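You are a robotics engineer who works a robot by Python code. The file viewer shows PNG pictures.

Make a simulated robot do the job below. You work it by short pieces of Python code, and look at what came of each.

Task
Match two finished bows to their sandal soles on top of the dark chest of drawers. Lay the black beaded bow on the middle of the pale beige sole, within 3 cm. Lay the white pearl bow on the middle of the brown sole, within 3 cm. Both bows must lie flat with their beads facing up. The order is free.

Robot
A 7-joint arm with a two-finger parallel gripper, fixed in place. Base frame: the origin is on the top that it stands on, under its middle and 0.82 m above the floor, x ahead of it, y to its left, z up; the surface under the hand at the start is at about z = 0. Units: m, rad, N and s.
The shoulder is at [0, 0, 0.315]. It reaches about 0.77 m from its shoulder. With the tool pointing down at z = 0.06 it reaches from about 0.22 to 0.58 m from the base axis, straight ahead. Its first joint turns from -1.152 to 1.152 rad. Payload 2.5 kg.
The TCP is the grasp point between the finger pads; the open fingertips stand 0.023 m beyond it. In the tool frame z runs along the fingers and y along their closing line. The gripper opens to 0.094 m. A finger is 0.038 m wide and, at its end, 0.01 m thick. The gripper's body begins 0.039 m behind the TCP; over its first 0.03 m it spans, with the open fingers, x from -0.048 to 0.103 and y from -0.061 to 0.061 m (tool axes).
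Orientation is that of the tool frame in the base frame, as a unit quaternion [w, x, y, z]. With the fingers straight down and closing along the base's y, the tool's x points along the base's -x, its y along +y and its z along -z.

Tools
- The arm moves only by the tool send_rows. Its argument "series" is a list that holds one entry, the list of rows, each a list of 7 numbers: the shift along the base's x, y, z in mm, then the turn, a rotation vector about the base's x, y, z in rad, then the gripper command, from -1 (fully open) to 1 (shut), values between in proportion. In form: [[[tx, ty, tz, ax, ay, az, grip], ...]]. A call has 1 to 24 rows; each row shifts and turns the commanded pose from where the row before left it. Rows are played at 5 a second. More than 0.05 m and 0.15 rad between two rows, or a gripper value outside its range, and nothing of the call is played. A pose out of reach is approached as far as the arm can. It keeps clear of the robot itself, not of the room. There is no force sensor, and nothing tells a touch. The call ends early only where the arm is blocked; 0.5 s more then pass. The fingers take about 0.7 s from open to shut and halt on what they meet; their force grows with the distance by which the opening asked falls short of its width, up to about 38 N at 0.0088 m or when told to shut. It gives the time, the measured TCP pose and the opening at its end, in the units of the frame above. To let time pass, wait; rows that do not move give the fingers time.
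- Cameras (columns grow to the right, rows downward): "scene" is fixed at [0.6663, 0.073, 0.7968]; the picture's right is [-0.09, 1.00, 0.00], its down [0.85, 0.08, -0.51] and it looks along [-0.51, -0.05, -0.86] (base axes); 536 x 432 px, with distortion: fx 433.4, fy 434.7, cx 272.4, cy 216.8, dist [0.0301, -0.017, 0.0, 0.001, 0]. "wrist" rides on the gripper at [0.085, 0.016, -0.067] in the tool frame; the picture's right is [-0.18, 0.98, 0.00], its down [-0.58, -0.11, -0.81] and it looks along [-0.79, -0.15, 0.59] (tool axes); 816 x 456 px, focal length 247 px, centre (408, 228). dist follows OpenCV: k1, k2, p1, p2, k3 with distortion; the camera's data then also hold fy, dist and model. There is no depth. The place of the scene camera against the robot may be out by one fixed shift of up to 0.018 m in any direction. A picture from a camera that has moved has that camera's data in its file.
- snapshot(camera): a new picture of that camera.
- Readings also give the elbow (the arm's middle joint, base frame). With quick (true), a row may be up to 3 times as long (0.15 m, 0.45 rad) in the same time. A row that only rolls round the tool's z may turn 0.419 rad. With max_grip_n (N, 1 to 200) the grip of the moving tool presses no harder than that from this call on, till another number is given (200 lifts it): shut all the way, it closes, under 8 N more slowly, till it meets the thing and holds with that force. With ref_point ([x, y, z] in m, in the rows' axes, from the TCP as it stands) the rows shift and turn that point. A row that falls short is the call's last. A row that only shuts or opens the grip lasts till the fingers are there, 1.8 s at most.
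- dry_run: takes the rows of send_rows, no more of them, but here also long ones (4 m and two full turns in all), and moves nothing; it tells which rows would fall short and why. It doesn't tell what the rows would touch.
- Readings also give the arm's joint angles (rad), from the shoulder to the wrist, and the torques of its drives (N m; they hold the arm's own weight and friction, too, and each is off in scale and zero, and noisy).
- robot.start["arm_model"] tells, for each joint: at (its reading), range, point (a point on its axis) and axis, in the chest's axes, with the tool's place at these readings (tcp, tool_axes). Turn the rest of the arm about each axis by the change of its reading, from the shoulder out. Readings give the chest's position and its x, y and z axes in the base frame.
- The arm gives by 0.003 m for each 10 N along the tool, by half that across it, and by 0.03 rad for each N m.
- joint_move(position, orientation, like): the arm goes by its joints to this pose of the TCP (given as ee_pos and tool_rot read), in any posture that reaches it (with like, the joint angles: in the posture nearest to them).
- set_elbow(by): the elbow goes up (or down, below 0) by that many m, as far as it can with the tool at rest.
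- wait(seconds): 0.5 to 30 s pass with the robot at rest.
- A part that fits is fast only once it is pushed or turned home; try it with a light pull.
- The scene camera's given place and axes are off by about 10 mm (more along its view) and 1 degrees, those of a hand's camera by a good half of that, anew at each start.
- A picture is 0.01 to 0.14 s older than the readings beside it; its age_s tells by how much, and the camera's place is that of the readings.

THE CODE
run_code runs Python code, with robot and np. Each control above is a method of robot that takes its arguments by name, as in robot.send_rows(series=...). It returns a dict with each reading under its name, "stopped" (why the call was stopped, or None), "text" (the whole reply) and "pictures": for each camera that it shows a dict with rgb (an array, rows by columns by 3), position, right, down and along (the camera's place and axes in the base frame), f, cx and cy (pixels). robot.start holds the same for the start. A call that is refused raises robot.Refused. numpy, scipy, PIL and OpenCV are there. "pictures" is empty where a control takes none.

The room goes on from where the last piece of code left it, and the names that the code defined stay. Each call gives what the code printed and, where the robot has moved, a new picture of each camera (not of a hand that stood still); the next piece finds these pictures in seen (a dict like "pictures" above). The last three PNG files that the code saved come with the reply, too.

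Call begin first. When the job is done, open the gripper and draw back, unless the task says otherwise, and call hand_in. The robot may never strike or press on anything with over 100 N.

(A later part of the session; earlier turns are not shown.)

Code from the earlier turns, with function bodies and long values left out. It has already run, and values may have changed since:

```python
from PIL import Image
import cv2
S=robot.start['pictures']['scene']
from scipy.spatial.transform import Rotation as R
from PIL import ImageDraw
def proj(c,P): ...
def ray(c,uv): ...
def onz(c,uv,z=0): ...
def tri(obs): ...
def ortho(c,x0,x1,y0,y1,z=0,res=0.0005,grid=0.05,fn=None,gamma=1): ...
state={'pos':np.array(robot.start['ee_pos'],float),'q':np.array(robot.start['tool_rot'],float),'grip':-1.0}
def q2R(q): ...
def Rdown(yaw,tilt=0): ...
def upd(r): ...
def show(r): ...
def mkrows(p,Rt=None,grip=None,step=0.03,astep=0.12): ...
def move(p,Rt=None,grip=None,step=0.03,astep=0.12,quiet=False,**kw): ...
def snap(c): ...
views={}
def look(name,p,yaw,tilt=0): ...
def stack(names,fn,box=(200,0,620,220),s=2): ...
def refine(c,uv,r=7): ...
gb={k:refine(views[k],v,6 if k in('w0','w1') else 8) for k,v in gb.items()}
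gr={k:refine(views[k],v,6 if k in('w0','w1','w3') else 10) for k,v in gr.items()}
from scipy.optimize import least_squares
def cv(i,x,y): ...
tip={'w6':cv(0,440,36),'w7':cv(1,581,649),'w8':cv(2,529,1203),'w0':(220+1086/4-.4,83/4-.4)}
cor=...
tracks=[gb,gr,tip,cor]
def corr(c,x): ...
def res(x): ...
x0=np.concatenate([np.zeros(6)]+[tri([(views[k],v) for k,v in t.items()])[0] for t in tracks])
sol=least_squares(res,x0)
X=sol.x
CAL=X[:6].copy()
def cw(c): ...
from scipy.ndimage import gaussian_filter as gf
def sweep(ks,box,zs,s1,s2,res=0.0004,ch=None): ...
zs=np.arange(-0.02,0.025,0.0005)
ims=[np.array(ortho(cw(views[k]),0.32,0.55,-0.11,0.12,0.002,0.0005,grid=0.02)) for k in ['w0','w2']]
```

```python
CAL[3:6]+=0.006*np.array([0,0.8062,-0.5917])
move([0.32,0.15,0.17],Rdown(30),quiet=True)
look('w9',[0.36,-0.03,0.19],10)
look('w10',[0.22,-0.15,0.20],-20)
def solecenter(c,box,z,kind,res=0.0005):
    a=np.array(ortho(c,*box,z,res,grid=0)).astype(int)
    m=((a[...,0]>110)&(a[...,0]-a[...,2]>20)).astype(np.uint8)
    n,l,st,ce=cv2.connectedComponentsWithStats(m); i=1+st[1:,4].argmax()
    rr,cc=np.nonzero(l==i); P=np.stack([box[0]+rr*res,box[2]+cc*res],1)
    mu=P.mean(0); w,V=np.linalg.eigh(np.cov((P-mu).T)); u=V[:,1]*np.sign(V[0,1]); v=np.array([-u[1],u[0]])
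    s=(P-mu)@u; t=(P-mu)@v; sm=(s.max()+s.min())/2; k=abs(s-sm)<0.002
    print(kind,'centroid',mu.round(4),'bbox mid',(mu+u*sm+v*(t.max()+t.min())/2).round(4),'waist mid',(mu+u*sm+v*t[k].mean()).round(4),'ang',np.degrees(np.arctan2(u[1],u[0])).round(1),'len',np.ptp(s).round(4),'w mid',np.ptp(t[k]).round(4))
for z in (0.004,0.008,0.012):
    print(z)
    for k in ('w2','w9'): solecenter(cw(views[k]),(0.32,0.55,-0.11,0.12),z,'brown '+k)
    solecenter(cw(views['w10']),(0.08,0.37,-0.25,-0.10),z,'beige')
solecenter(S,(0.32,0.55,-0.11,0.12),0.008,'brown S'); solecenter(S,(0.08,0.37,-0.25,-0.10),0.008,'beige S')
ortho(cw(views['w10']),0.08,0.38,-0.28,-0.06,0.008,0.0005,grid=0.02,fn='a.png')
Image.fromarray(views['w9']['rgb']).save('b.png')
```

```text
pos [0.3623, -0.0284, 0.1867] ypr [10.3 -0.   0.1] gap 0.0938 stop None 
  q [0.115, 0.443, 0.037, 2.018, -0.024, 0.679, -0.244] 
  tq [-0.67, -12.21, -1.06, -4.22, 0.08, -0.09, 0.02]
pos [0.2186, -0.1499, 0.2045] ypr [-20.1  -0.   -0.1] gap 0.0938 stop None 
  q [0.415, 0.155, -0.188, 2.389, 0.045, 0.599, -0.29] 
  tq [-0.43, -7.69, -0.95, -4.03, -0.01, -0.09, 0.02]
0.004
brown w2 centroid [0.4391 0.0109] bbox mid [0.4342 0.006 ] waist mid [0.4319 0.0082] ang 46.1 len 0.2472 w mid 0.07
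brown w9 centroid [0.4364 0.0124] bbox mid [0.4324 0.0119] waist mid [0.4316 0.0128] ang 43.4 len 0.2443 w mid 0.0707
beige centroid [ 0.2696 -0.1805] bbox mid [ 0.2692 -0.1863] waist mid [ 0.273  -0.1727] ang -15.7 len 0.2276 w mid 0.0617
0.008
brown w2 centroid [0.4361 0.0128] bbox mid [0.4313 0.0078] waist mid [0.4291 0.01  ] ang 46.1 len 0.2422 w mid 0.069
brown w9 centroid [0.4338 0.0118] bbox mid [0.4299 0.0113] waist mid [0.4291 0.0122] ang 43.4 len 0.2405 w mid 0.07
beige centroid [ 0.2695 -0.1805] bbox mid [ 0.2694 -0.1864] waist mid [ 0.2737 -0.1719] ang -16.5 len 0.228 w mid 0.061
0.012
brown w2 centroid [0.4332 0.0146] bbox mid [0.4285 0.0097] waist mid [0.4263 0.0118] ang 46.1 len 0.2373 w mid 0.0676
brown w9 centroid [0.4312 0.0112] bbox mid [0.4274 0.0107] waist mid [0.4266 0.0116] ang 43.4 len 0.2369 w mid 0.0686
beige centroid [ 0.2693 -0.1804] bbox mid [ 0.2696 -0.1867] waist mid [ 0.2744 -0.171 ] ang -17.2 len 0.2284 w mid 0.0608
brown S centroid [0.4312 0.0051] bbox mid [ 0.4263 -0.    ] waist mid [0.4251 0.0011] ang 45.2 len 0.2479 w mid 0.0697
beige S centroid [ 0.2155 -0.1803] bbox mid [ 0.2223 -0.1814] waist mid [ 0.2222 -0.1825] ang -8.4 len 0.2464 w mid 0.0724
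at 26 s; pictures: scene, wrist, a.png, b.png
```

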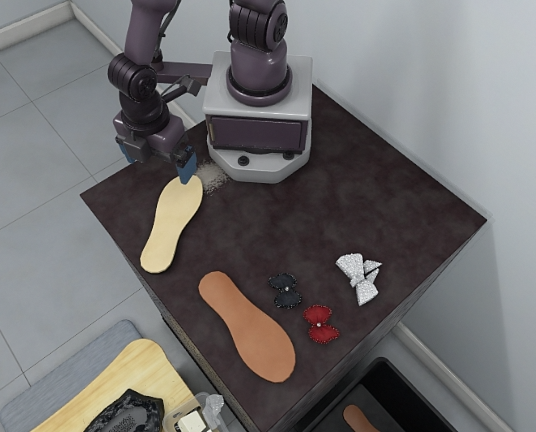

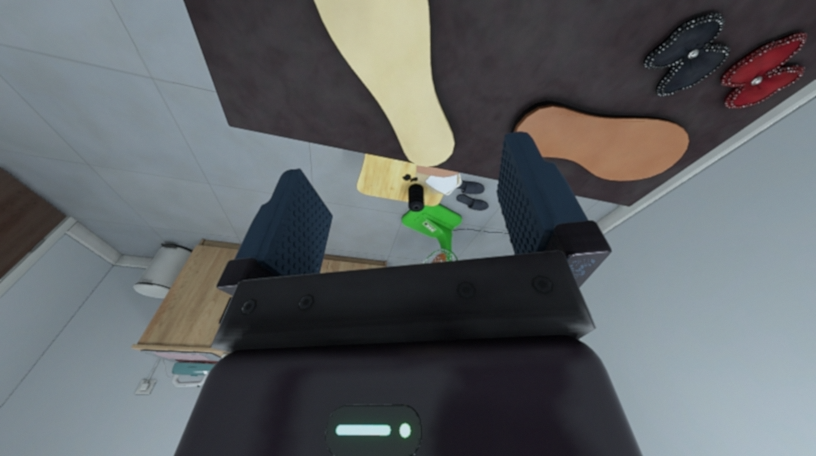

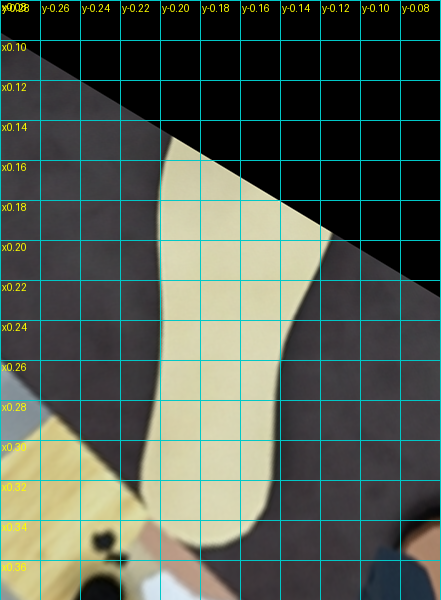

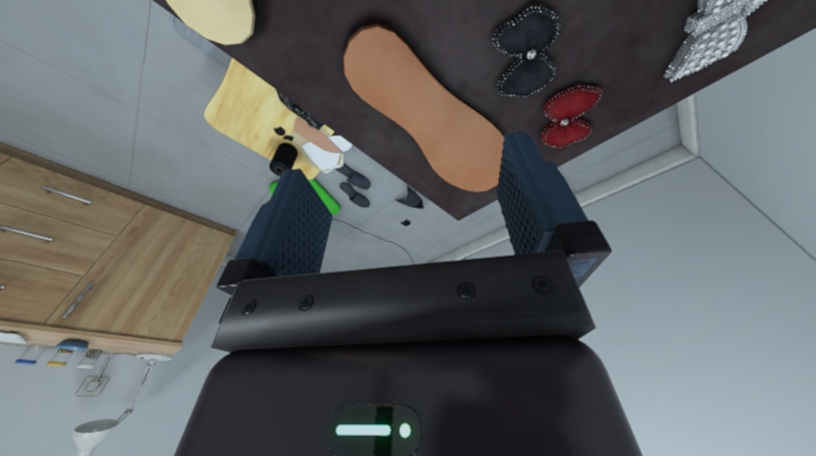

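```python
def iou(ks,box,zs):
    out=[]
    for z in zs:
        M=[]
        for k in ks:
            a=np.array(ortho(cw(views[k]),*box,z,0.0005,grid=0)).astype(int)
            M.append((a[...,0]>110)&(a[...,0]-a[...,2]>20))
        out.append(np.all(M,0).sum()/np.any(M,0).sum())
    return round(zs[np.argmax(out)],4),round(max(out),3)
zs=np.arange(-0.005,0.025,0.001)
print('brown',iou(['w2','w9'],(0.32,0.46,-0.11,0.12),zs),iou(['w2','w10'],(0.38,0.55,-0.03,0.12),zs),iou(['w0','w9'],(0.32,0.41,-0.11,0.12),zs))
print('beige',iou(['w0','w10'],(0.22,0.31,-0.215,-0.11),zs),iou(['w1','w10'],(0.27,0.32,-0.215,-0.11),zs))
look('w11',[0.30,-0.03,0.15],0)
YB=19
def gcmd(w): return 1-2*w/0.094
move([0.3605,0.078,0.07],Rdown(YB),grip=gcmd(0.068),quiet=True)
look('b1',[0.3605,0.078,0.05],YB)
ortho(cw(views['b1']),0.30,0.44,0.0,0.15,0.006,0.0002,grid=0.02,gamma=0.6,fn='a.png')
```

```text
brown (np.float64(0.013), np.float64(0.946)) (np.float64(0.01), np.float64(0.978)) (np.float64(0.015), np.float64(0.955))
beige (np.float64(0.009), np.float64(0.954)) (np.float64(0.01), np.float64(0.51))
pos [0.3022, -0.0291, 0.1461] ypr [ 0.2 -0.3 -0.1] gap 0.0938 stop None 
  q [0.087, 0.428, -0.009, 2.274, 0.005, 0.431, -0.103] 
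  tq [0.23, -10.99, -0.61, -2.86, -0.06, -0.13, -0.03]
pos [0.3601, 0.0764, 0.0491] ypr [19.  -0.1 -0.1] gap 0.0682 stop None 
  q [-0.178, 0.846, 0.037, 1.957, -0.086, 0.339, -0.049] 
  tq [-0.11, -14.27, -0.69, -2.51, 0.04, -0.1, 0.0]
at 31 s; pictures: scene, wrist, a.png
```

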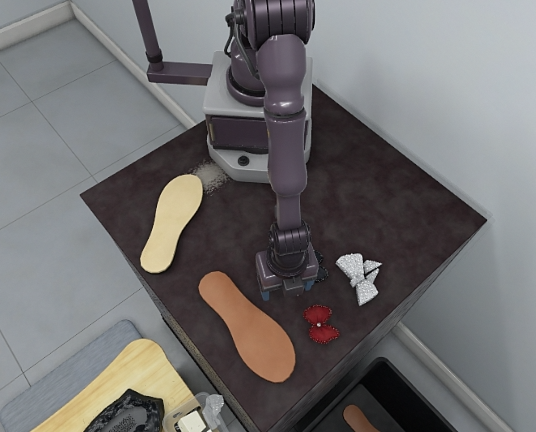

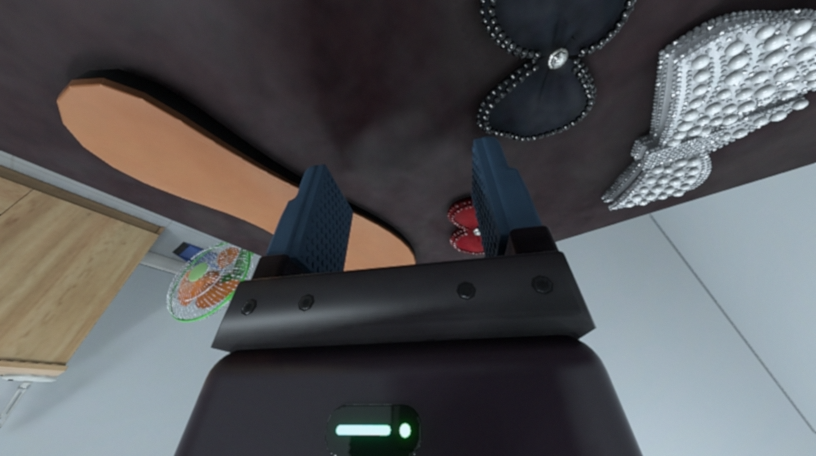

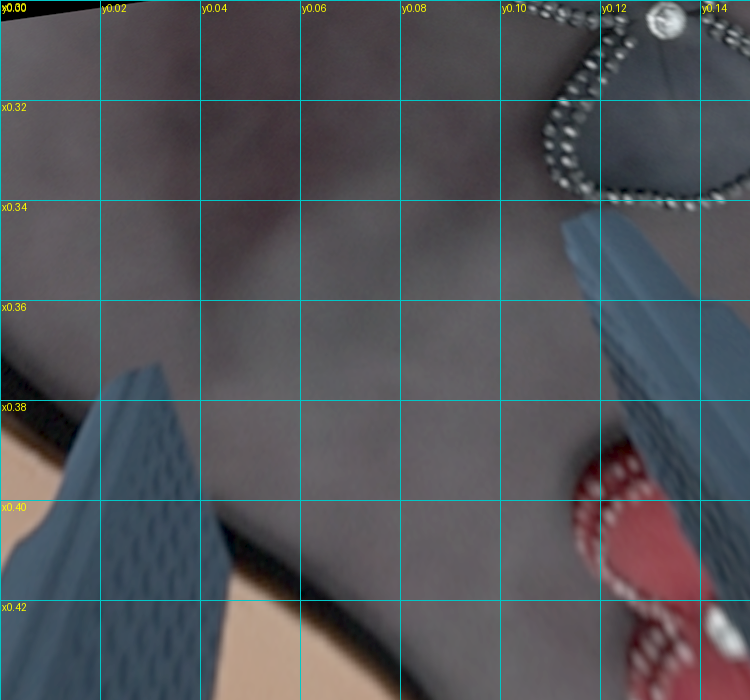

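```python
move([0.36,0.078,0.11],Rdown(YB),quiet=True)
look('b2',[0.30,0.12,0.12],10)
Image.fromarray(views['w11']['rgb']).save('a.png')
r=robot.wait(seconds=2); upd(r)
views['b3']=snap('wrist')
ims=[np.array(ortho(cw(views[k]),0.25,0.47,0.02,0.28,0.007,0.0004,grid=0.02,gamma=0.7)) for k in ['b2','b3']]
Image.fromarray(np.hstack(ims)).save('b.png')
```

```text
pos [0.2995, 0.1197, 0.1197] ypr [ 9.8 -0.1  0.2] gap 0.0682 stop None 
  q [-0.363, 0.548, 0.014, 2.19, -0.005, 0.4, 0.209] 
  tq [0.03, -11.62, -0.71, -2.91, 0.03, -0.07, -0.04]
at 35 s; pictures: scene, wrist, a.png, b.png
```

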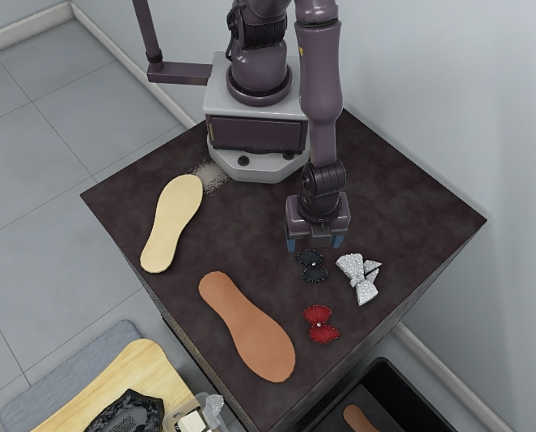

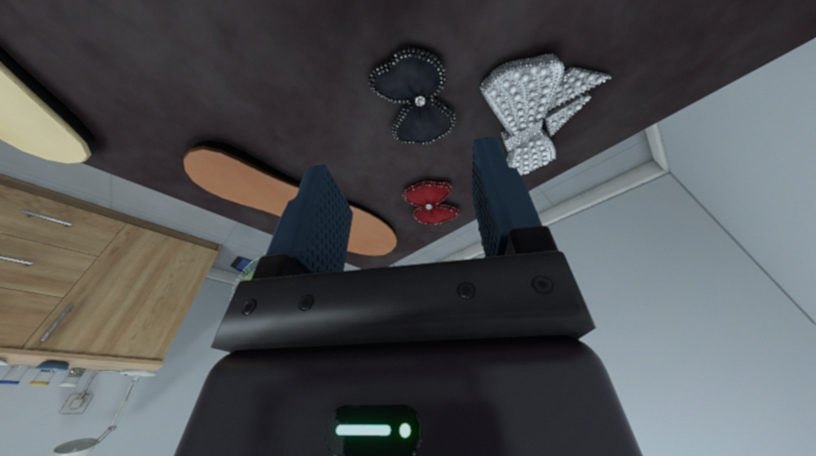

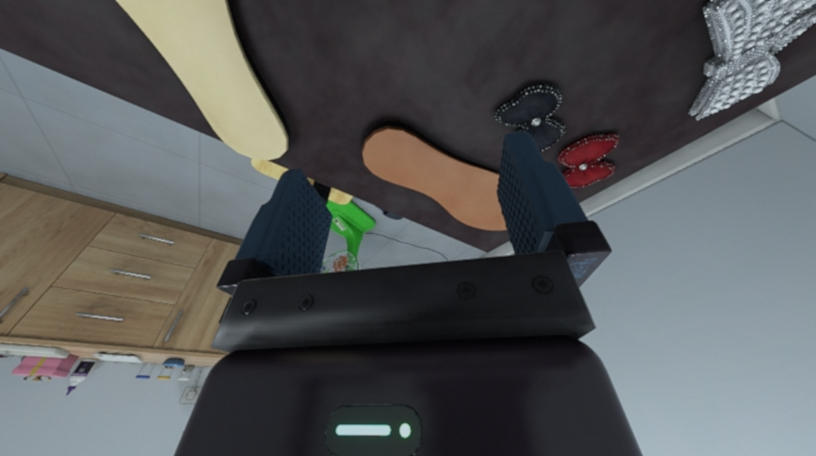

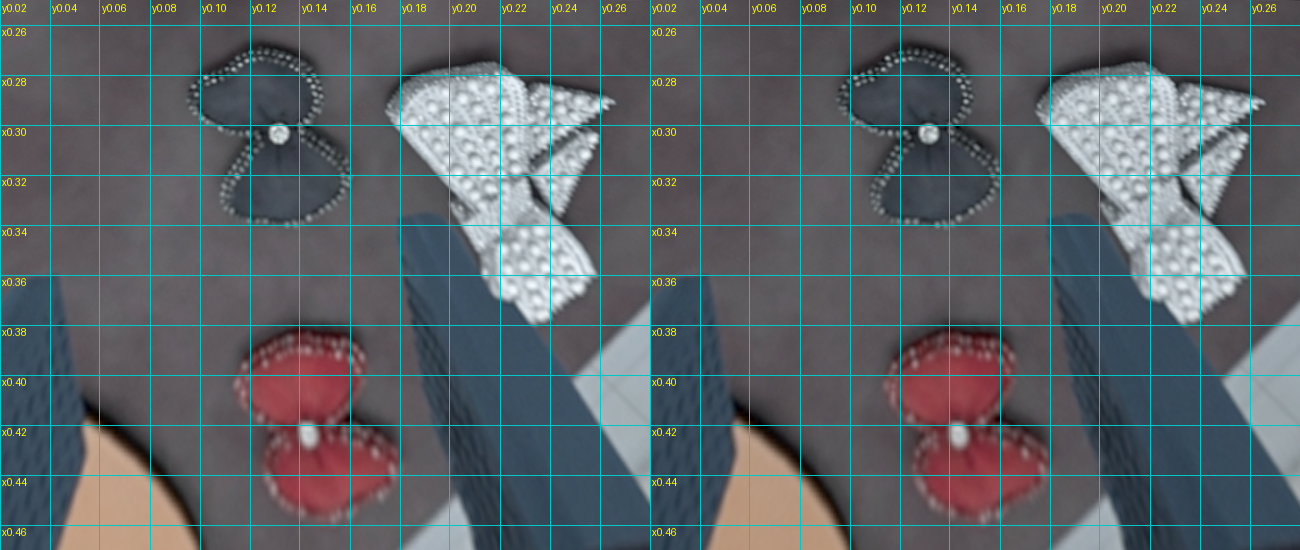

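```python
def toolpts(im,c,box,res,p,yaw,w):
    D=ImageDraw.Draw(im); u=np.array([np.cos(np.radians(yaw)),np.sin(np.radians(yaw))]); v=np.array([-u[1],u[0]])
    for sg in (1,-1):
        pts=[np.array(p[:2])+a*u+sg*b*v for a,b in [(-.019,w/2),(.019,w/2),(.019,w/2+.01),(-.019,w/2+.01),(-.019,w/2)]]
        D.line([((q[1]-box[2])/res,(q[0]-box[0])/res) for q in pts],fill=(255,0,0),width=2)
    return im
YW=38; PW=np.array([0.3714,0.2411])
look('c0',[0.34,0.215,0.10],YW)
move([*PW,0.07],Rdown(YW),grip=gcmd(0.062),quiet=True)
look('c1',[*PW,0.058],YW)
box=(0.26,0.42,0.15,0.31)
ims=[np.array(toolpts(ortho(cw(views[k]),*box,z,0.0003,grid=0.02),None,box,0.0003,state['pos'],YW,0.062)) for k,z in [('c0',0.015),('c1',0.015),('w6',0.015),('c0',0.006)]]
Image.fromarray(np.vstack([np.hstack(ims[:2]),np.hstack(ims[2:])])).save('a.png')
```

```text
pos [0.3416, 0.2174, 0.1003] ypr [37.9  0.3  0.2] gap 0.0682 stop None 
  q [-0.473, 0.764, 0.117, 1.836, -0.148, 0.555, 0.021] 
  tq [-0.12, -15.28, -0.06, -3.26, 0.01, -0.15, 0.01]
pos [0.3715, 0.2396, 0.0582] ypr [38.  -0.1 -0. ] gap 0.0618 stop None 
  q [-0.499, 0.946, 0.103, 1.641, -0.159, 0.562, 0.03] 
  tq [-0.18, -16.26, -0.24, -3.73, 0.02, -0.1, 0.01]
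at 39 s; pictures: scene, wrist, a.png
```

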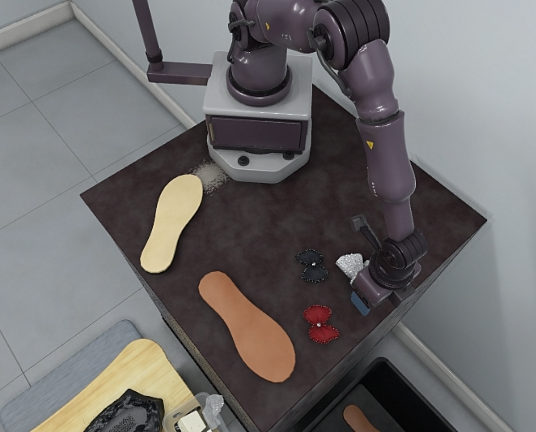

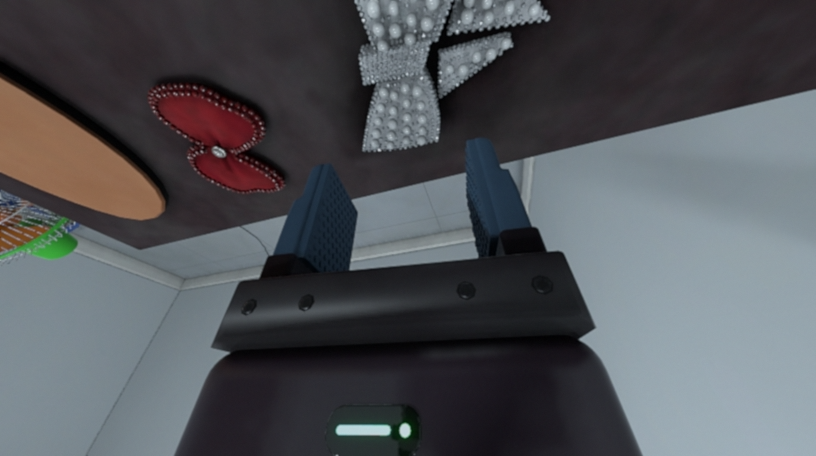

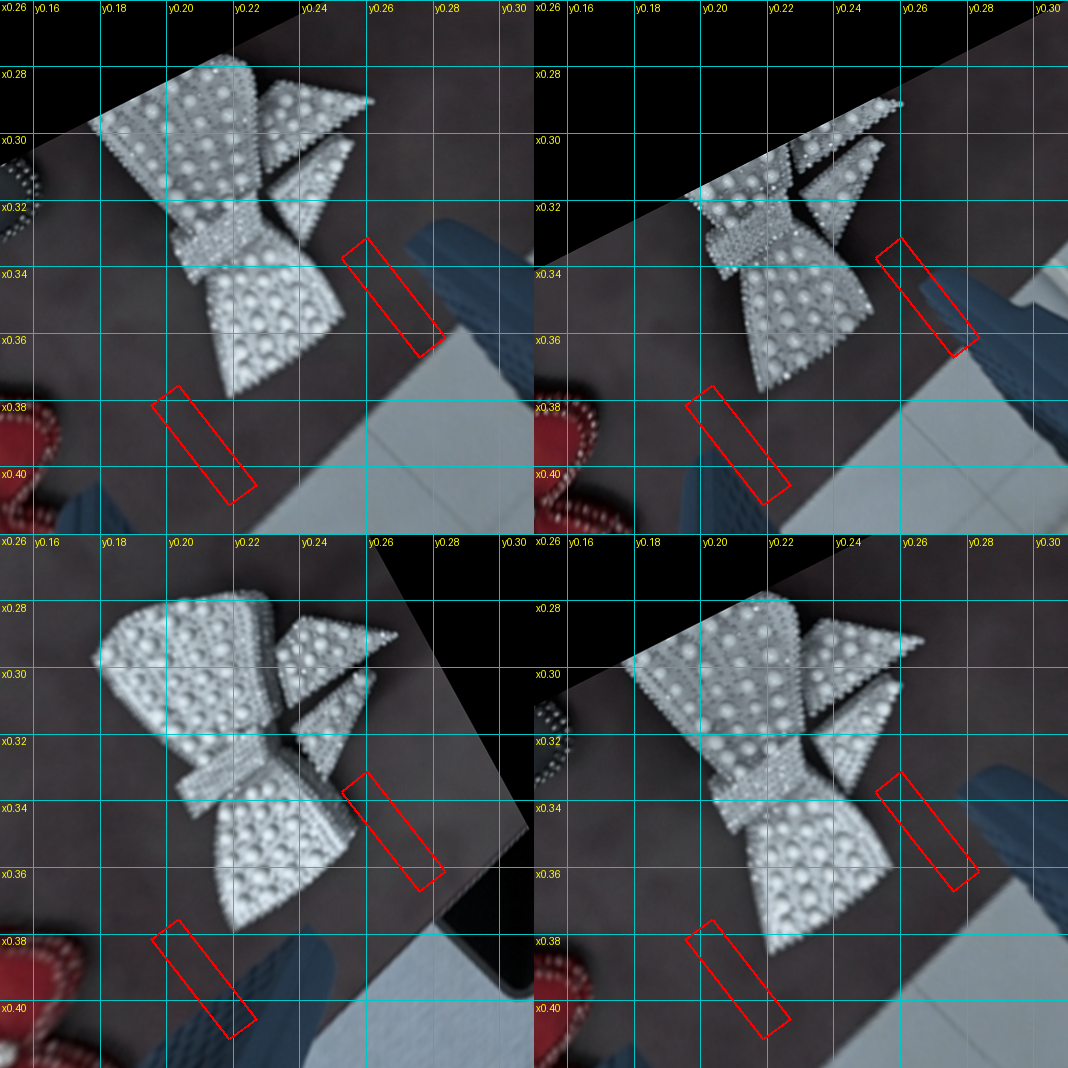

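```python
c=cw(views['c1']); Rm=q2R(state['q'])
for nm,uv,y in [('L near',(331,165),-.031),('L far',(357,208),-.031),('R near',(467,141),.031),('R far',(466,196),.031)]:
    o,d=ray(c,uv); o=Rm.inv().apply(o-state['pos']); d=Rm.inv().apply(d); print(nm,(o+d*(y-o[1])/d[1]).round(4))
PW=np.array([0.3712,0.2400])
move([*PW,0.036],Rdown(YW),step=0.008)
look('c2',[*PW,0.027],YW)
Image.fromarray(views['c2']['rgb'][0:280,250:570]).resize((1120,980),Image.LANCZOS).save('a.png')
```

```text
L near [ 0.0184 -0.031   0.0223]
L far [-0.0162 -0.031   0.0242]
R near [0.0319 0.031  0.0048]
R far [-0.0013  0.031   0.0086]
pos [0.3696, 0.2402, 0.0353] ypr [38.  -0.1 -0. ] gap 0.0618 stop None 
  q [-0.504, 1.005, 0.094, 1.62, -0.164, 0.524, 0.033] 
  tq [-0.49, -16.63, -0.34, -3.6, 0.02, -0.11, 0.03]
pos [0.3716, 0.2393, 0.0276] ypr [38.  -0.1 -0. ] gap 0.0618 stop None 
  q [-0.503, 1.028, 0.093, 1.604, -0.166, 0.515, 0.031] 
  tq [-0.39, -16.86, -0.25, -3.32, 0.01, -0.11, 0.0]
at 41 s; pictures: scene, wrist, a.png
```

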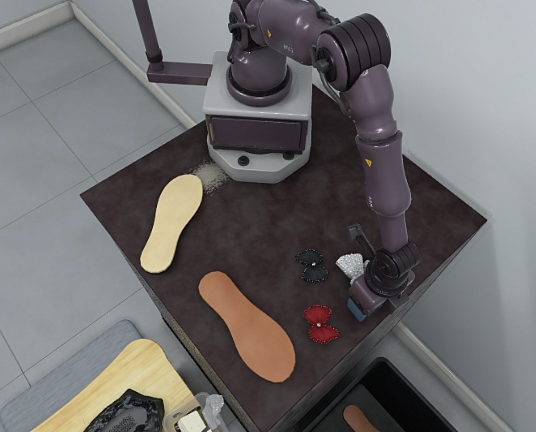

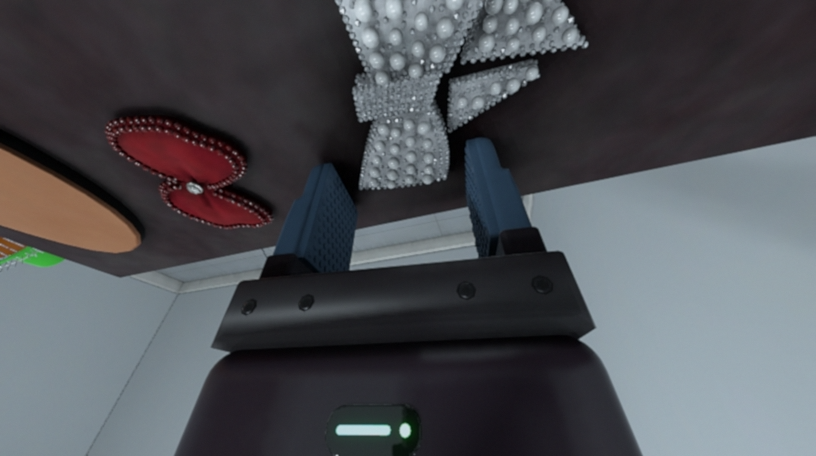

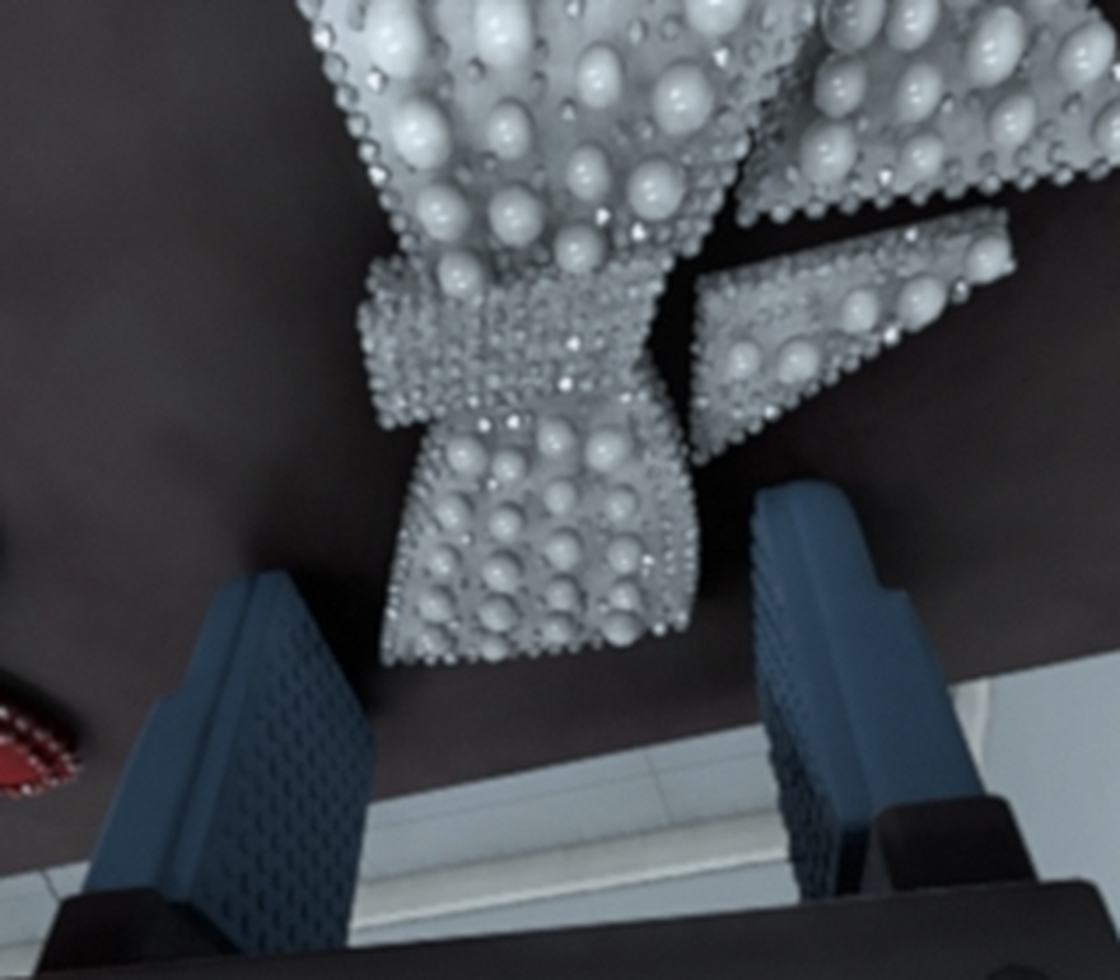

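```python
def grip(g,n=3,**kw):
    state['grip']=g
    r=robot.send_rows(series=[[[0,0,0,0,0,0,g]]*n],**kw); upd(r); show(r); return r
move([0.3695,0.2385,0.026],Rdown(YW),step=0.008)
grip(1.0,4,max_grip_n=18)
views['c3']=snap('wrist'); views['c3']['ee']=(state['pos'].copy(),state['q'].copy())
G=state['pos'].copy()
move(G+[0,0,0.02],step=0.006)
views['c4']=snap('wrist')
stack(['c3','c4'],'a.png',(280,0,620,230),3)
```

```text
pos [0.369, 0.2378, 0.028] ypr [38.  -0.1 -0. ] gap 0.0618 stop None 
  q [-0.506, 1.028, 0.093, 1.613, -0.166, 0.506, 0.035] 
  tq [-0.4, -16.02, -0.42, -3.09, 0.0, -0.15, 0.03]
pos [0.3692, 0.2375, 0.0278] ypr [37.9  0.2  0.2] gap 0.0323 stop None 
  q [-0.499, 1.031, 0.096, 1.606, -0.164, 0.518, 0.028] 
  tq [-0.1, -16.59, -0.2, -3.43, -0.01, -0.1, -0.01]
pos [0.3698, 0.2367, 0.0444] ypr [37.9  0.1  0.1] gap 0.0266 stop None 
  q [-0.494, 0.977, 0.101, 1.632, -0.161, 0.543, 0.024] 
  tq [0.09, -16.62, -0.2, -3.93, 0.03, -0.03, -0.02]
at 46 s; pictures: scene, wrist, a.png
```

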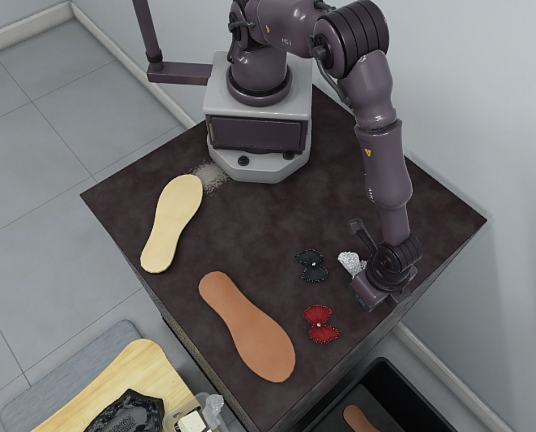

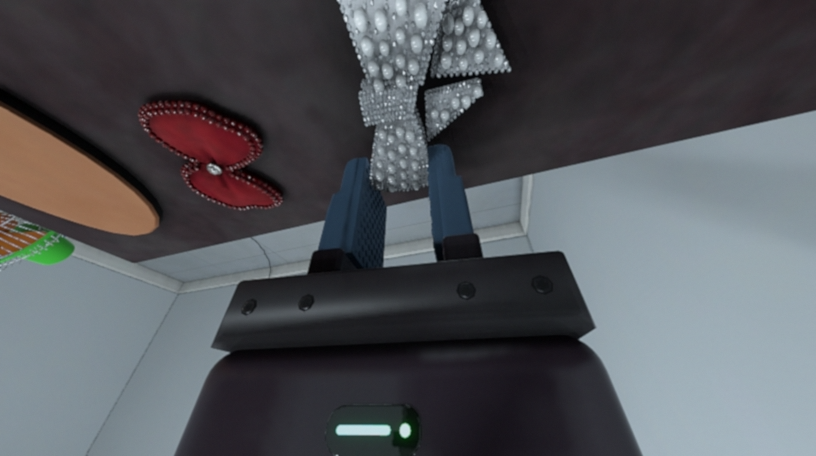

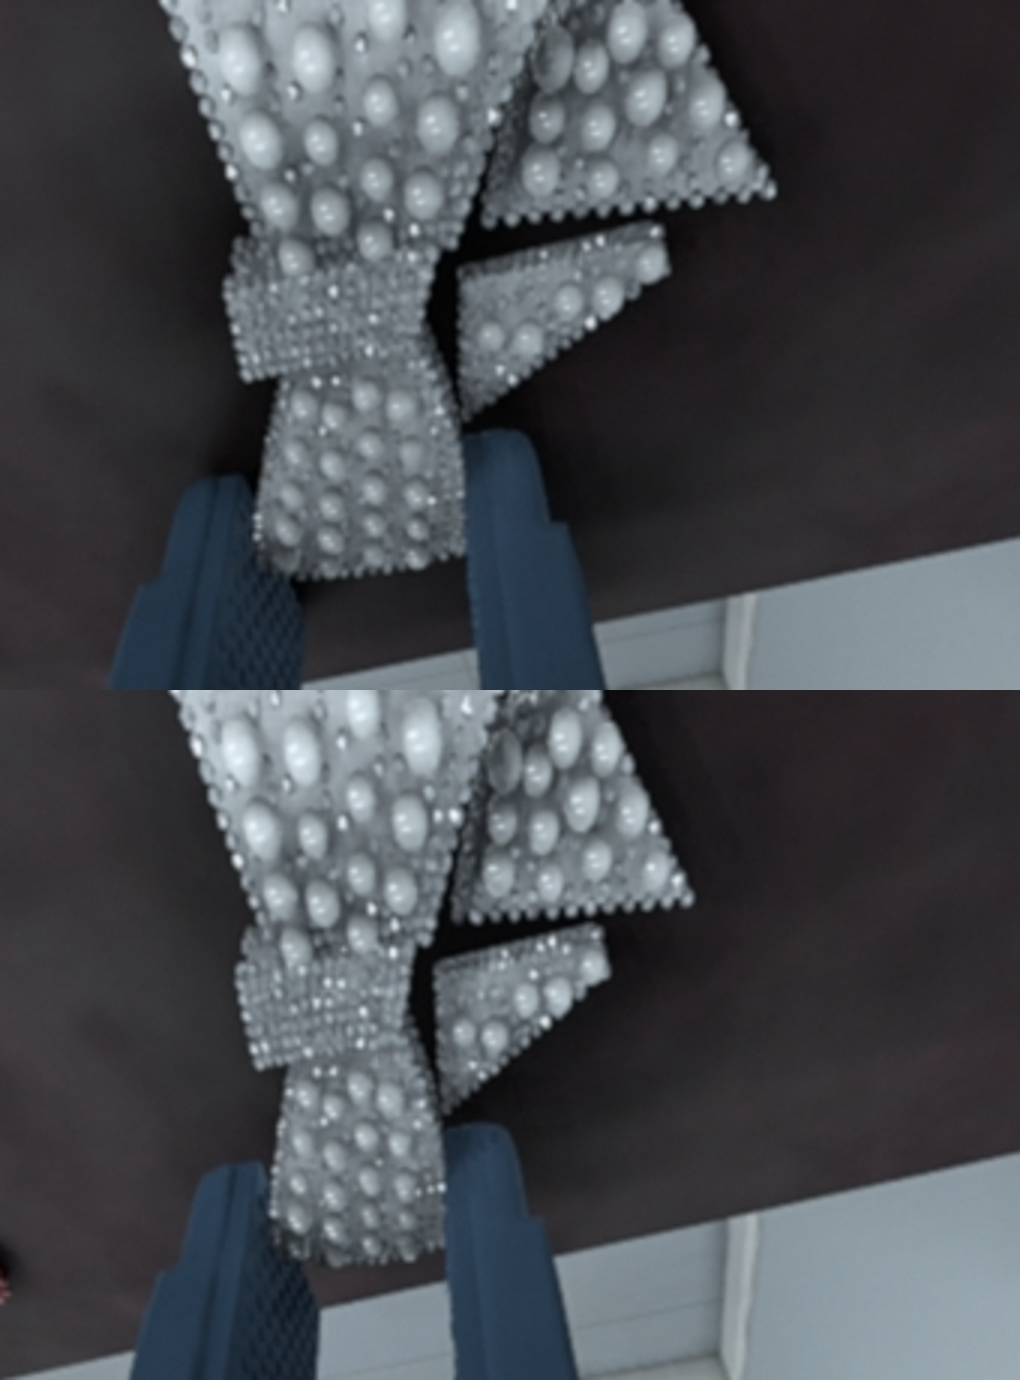

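```python
r=robot.wait(seconds=0.5); upd(r); show(r)
grip(1.0,3,max_grip_n=10)
r=robot.wait(seconds=1); upd(r); show(r)
views['c5']=snap('wrist')
move(state['pos']+[0,0,0.012],step=0.006)
views['c6']=snap('wrist')
stack(['c5','c6'],'a.png',(280,0,620,230),3)
s=snap('scene'); Image.fromarray(s['rgb'][200:340,290:450]).resize((960,840),Image.LANCZOS).save('b.png')
```

```text
pos [0.3697, 0.2366, 0.0441] ypr [37.9  0.1  0.1] gap 0.0257 stop None 
  q [-0.494, 0.977, 0.101, 1.634, -0.161, 0.541, 0.024] 
  tq [-0.19, -16.24, -0.1, -3.49, 0.03, -0.08, -0.02]
pos [0.3697, 0.2366, 0.0439] ypr [38.1  0.2  0.1] gap 0.0262 stop None 
  q [-0.494, 0.977, 0.101, 1.634, -0.161, 0.541, 0.024] 
  tq [-0.03, -16.4, -0.12, -3.53, 0.03, -0.1, -0.02]
pos [0.3697, 0.2366, 0.0439] ypr [38.1  0.1  0.1] gap 0.0262 stop None 
  q [-0.494, 0.979, 0.101, 1.634, -0.161, 0.541, 0.024] 
  tq [-0.31, -16.49, -0.16, -3.64, 0.01, -0.07, 0.0]
pos [0.3707, 0.2379, 0.0585] ypr [38.1  0.1  0.1] gap 0.0262 stop None 
  q [-0.49, 0.944, 0.106, 1.644, -0.159, 0.564, 0.023] 
  tq [-0.36, -16.05, -0.25, -3.44, 0.03, 0.01, 0.01]
at 49 s; pictures: scene, wrist, a.png, b.png
```

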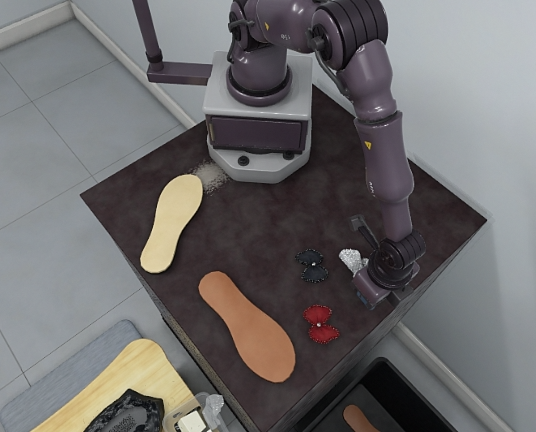

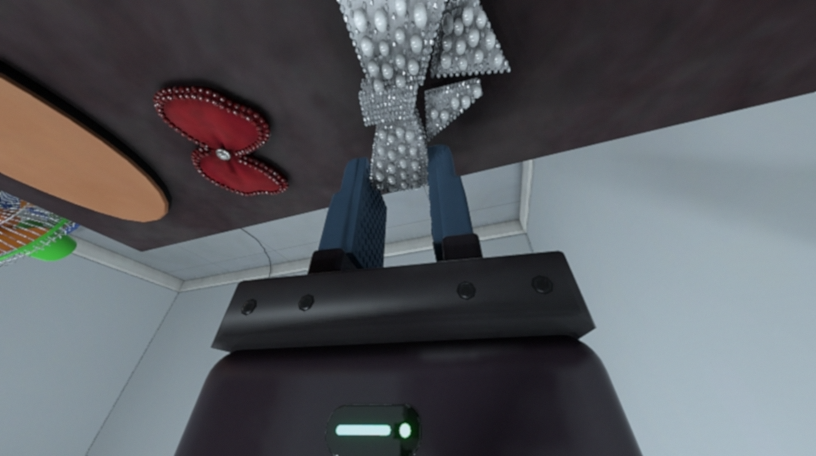

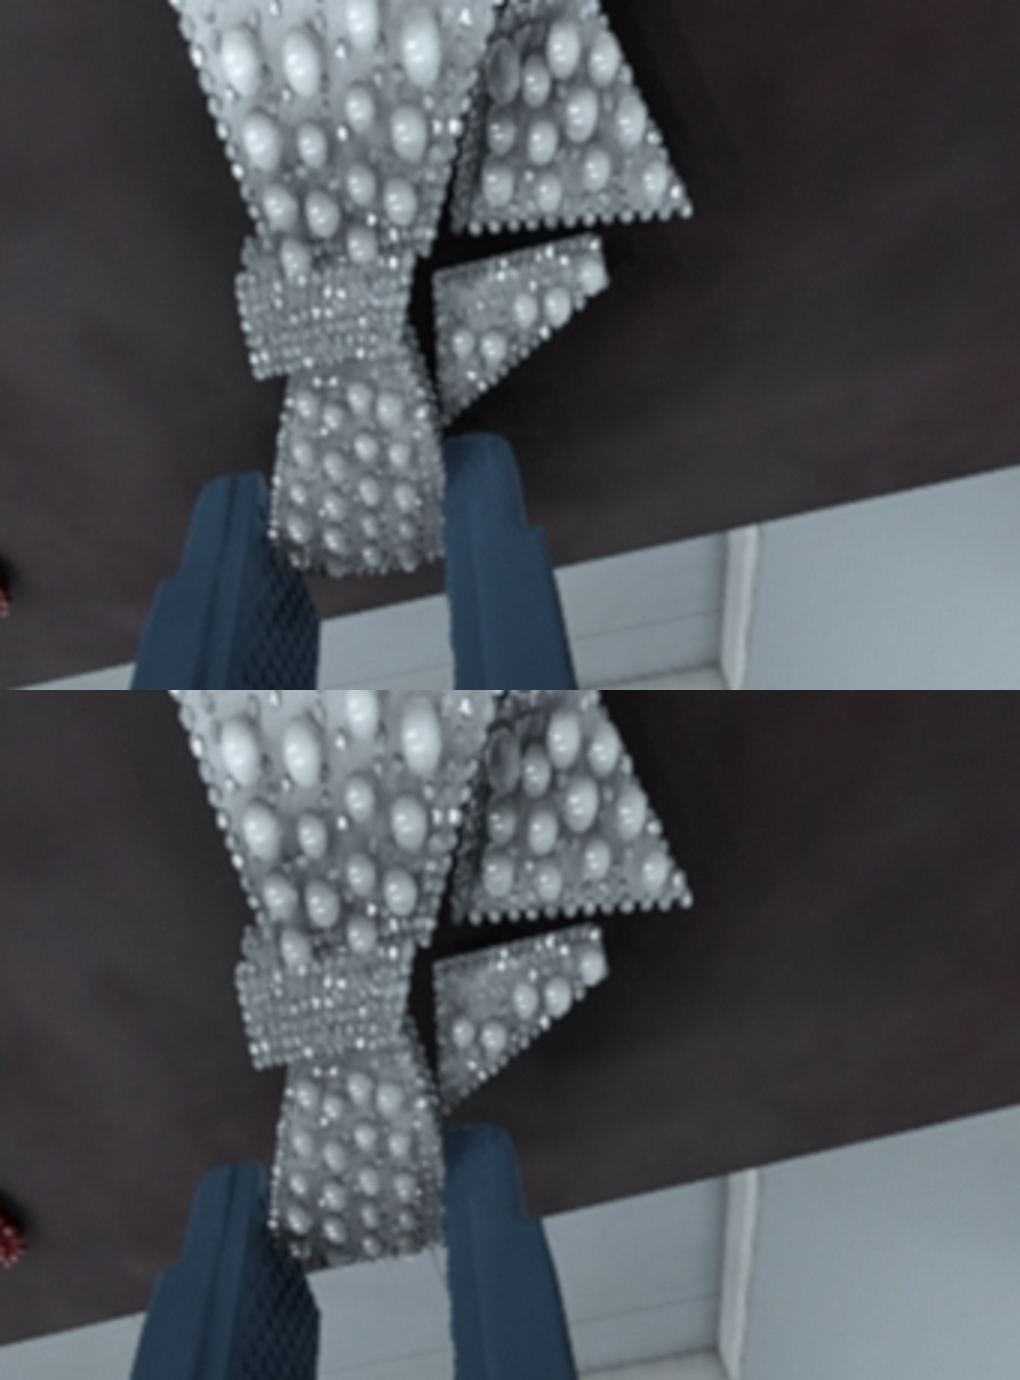

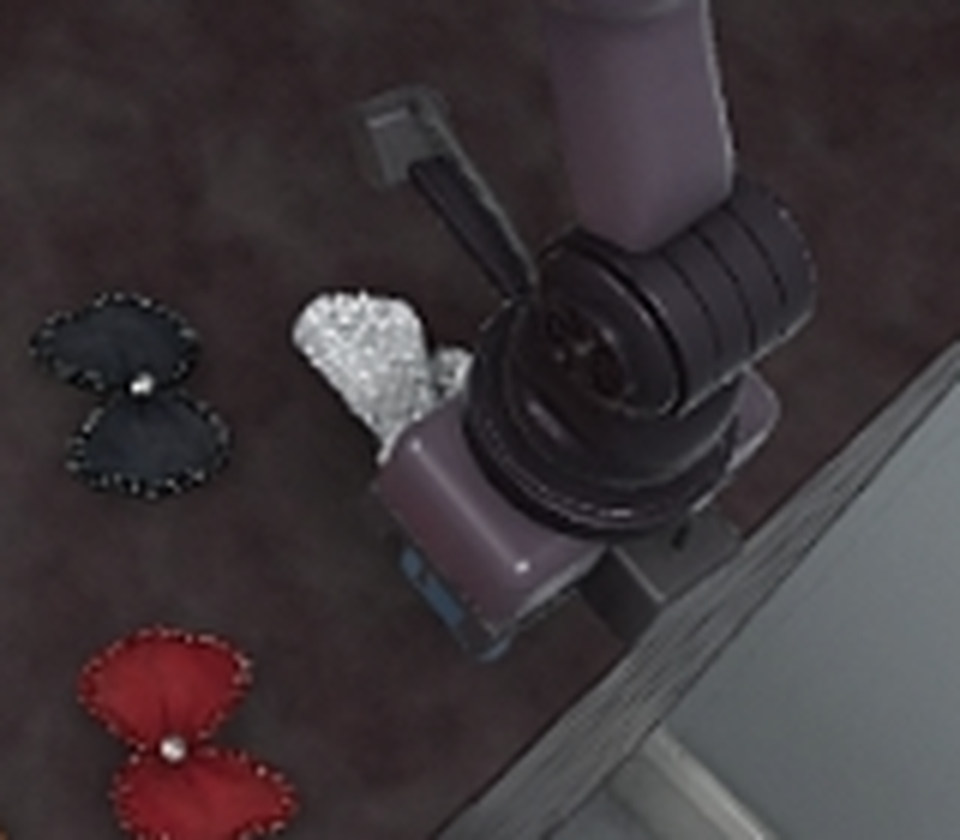

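```python
move([0.37,0.225,0.08],Rdown(YW),step=0.012,quiet=True)
move([0.4728,0.0403,0.08],Rdown(53),step=0.02)
look('d1',[0.4728,0.0403,0.062],53)
s=snap('scene'); Image.fromarray(s['rgb'][250:400,180:350]).resize((1020,900),Image.LANCZOS).save('b.png')
ortho(cw(views['d1']),0.36,0.55,-0.06,0.13,0.011,0.0003,grid=0.02,fn='a.png')
```

```text
pos [0.4722, 0.0414, 0.0788] ypr [52.8  0.1 -0.1] gap 0.0262 stop None 
  q [0.052, 0.974, 0.204, 1.491, -0.267, 0.703, -0.653] 
  tq [-0.78, -17.98, 0.11, -4.22, -0.07, -0.11, 0.05]
pos [0.4729, 0.04, 0.0605] ypr [53.3  0.1 -0.1] gap 0.0262 stop None 
  q [0.049, 1.021, 0.197, 1.471, -0.276, 0.675, -0.658] 
  tq [-0.17, -17.39, 0.48, -4.22, 0.01, -0.09, 0.0]
at 53 s; pictures: scene, wrist, b.png, a.png
```

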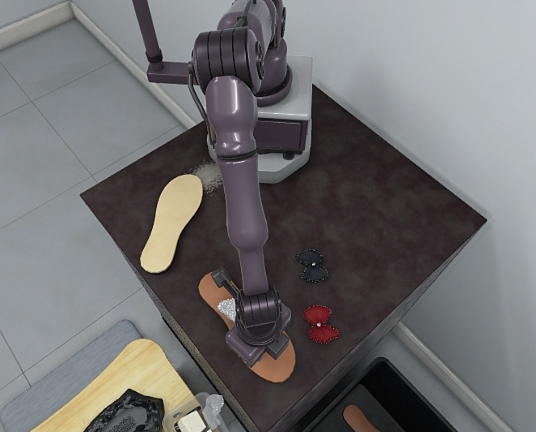

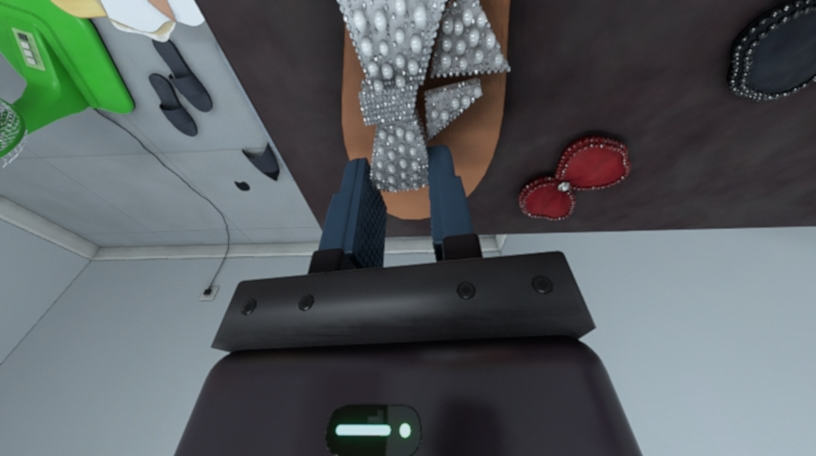

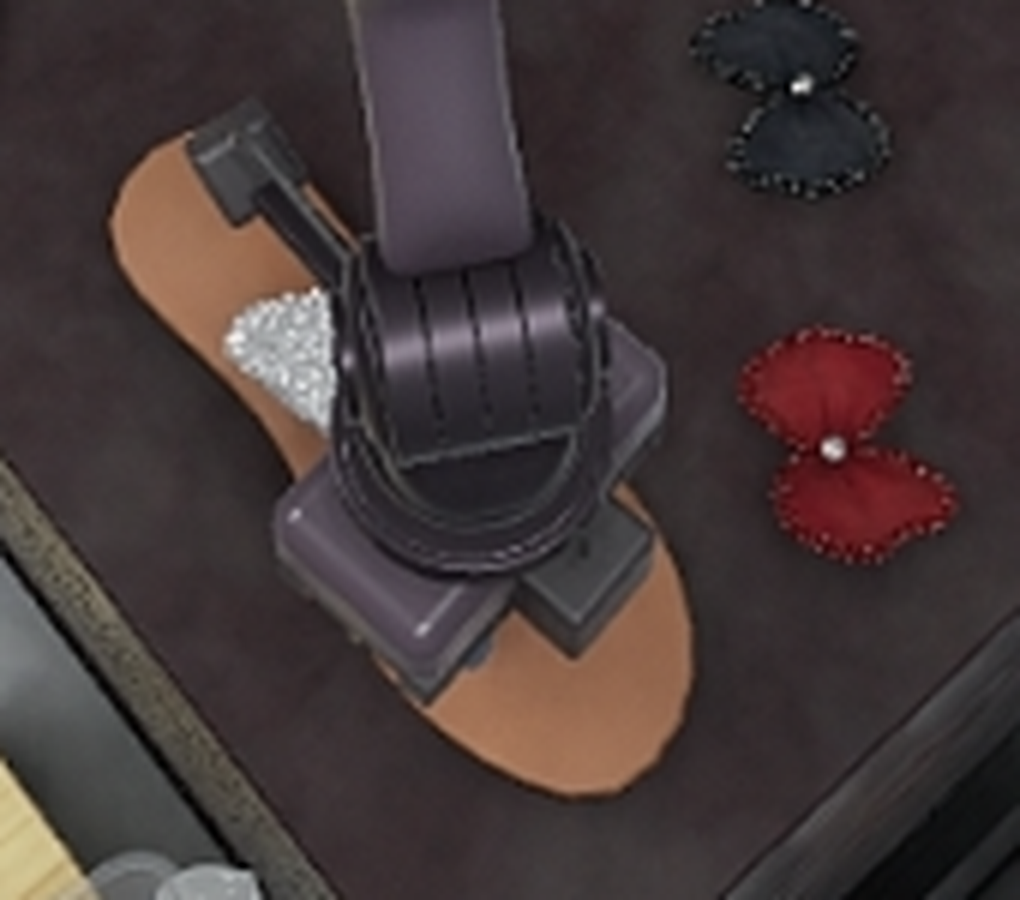

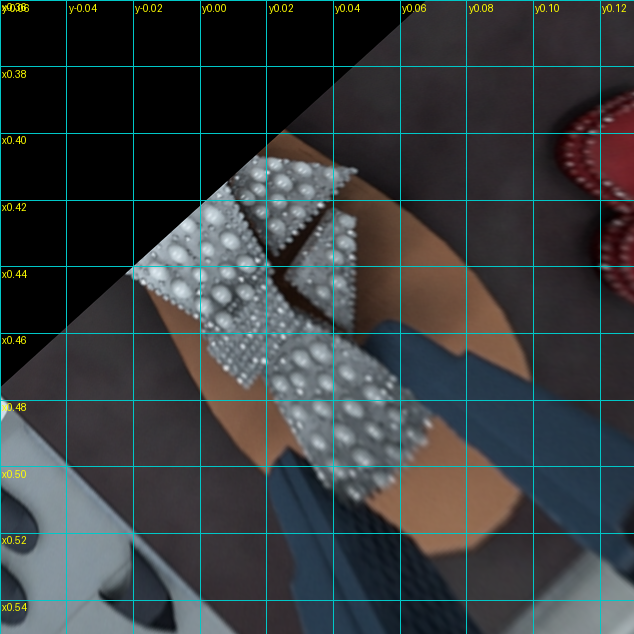

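```python
move([0.4725,0.0403,0.044],Rdown(53),step=0.006)
views['d2']=snap('wrist')
look('d3',[0.4725,0.0403,0.0385],53)
stack(['d2','d3'],'a.png',(280,0,620,230),3)
```

```text
pos [0.4722, 0.0403, 0.0439] ypr [52.8  0.1 -0.2] gap 0.0262 stop None 
  q [0.042, 1.059, 0.187, 1.457, -0.279, 0.649, -0.646] 
  tq [-0.34, -17.46, 0.29, -4.22, 0.02, -0.07, 0.0]
pos [0.4725, 0.0403, 0.0399] ypr [52.7 -0.1  0.2] gap 0.0262 stop None 
  q [0.045, 1.072, 0.192, 1.452, -0.276, 0.646, -0.651] 
  tq [-0.08, -17.13, 0.3, -3.75, -0.02, -0.27, -0.04]
at 55 s; pictures: scene, wrist, a.png
```

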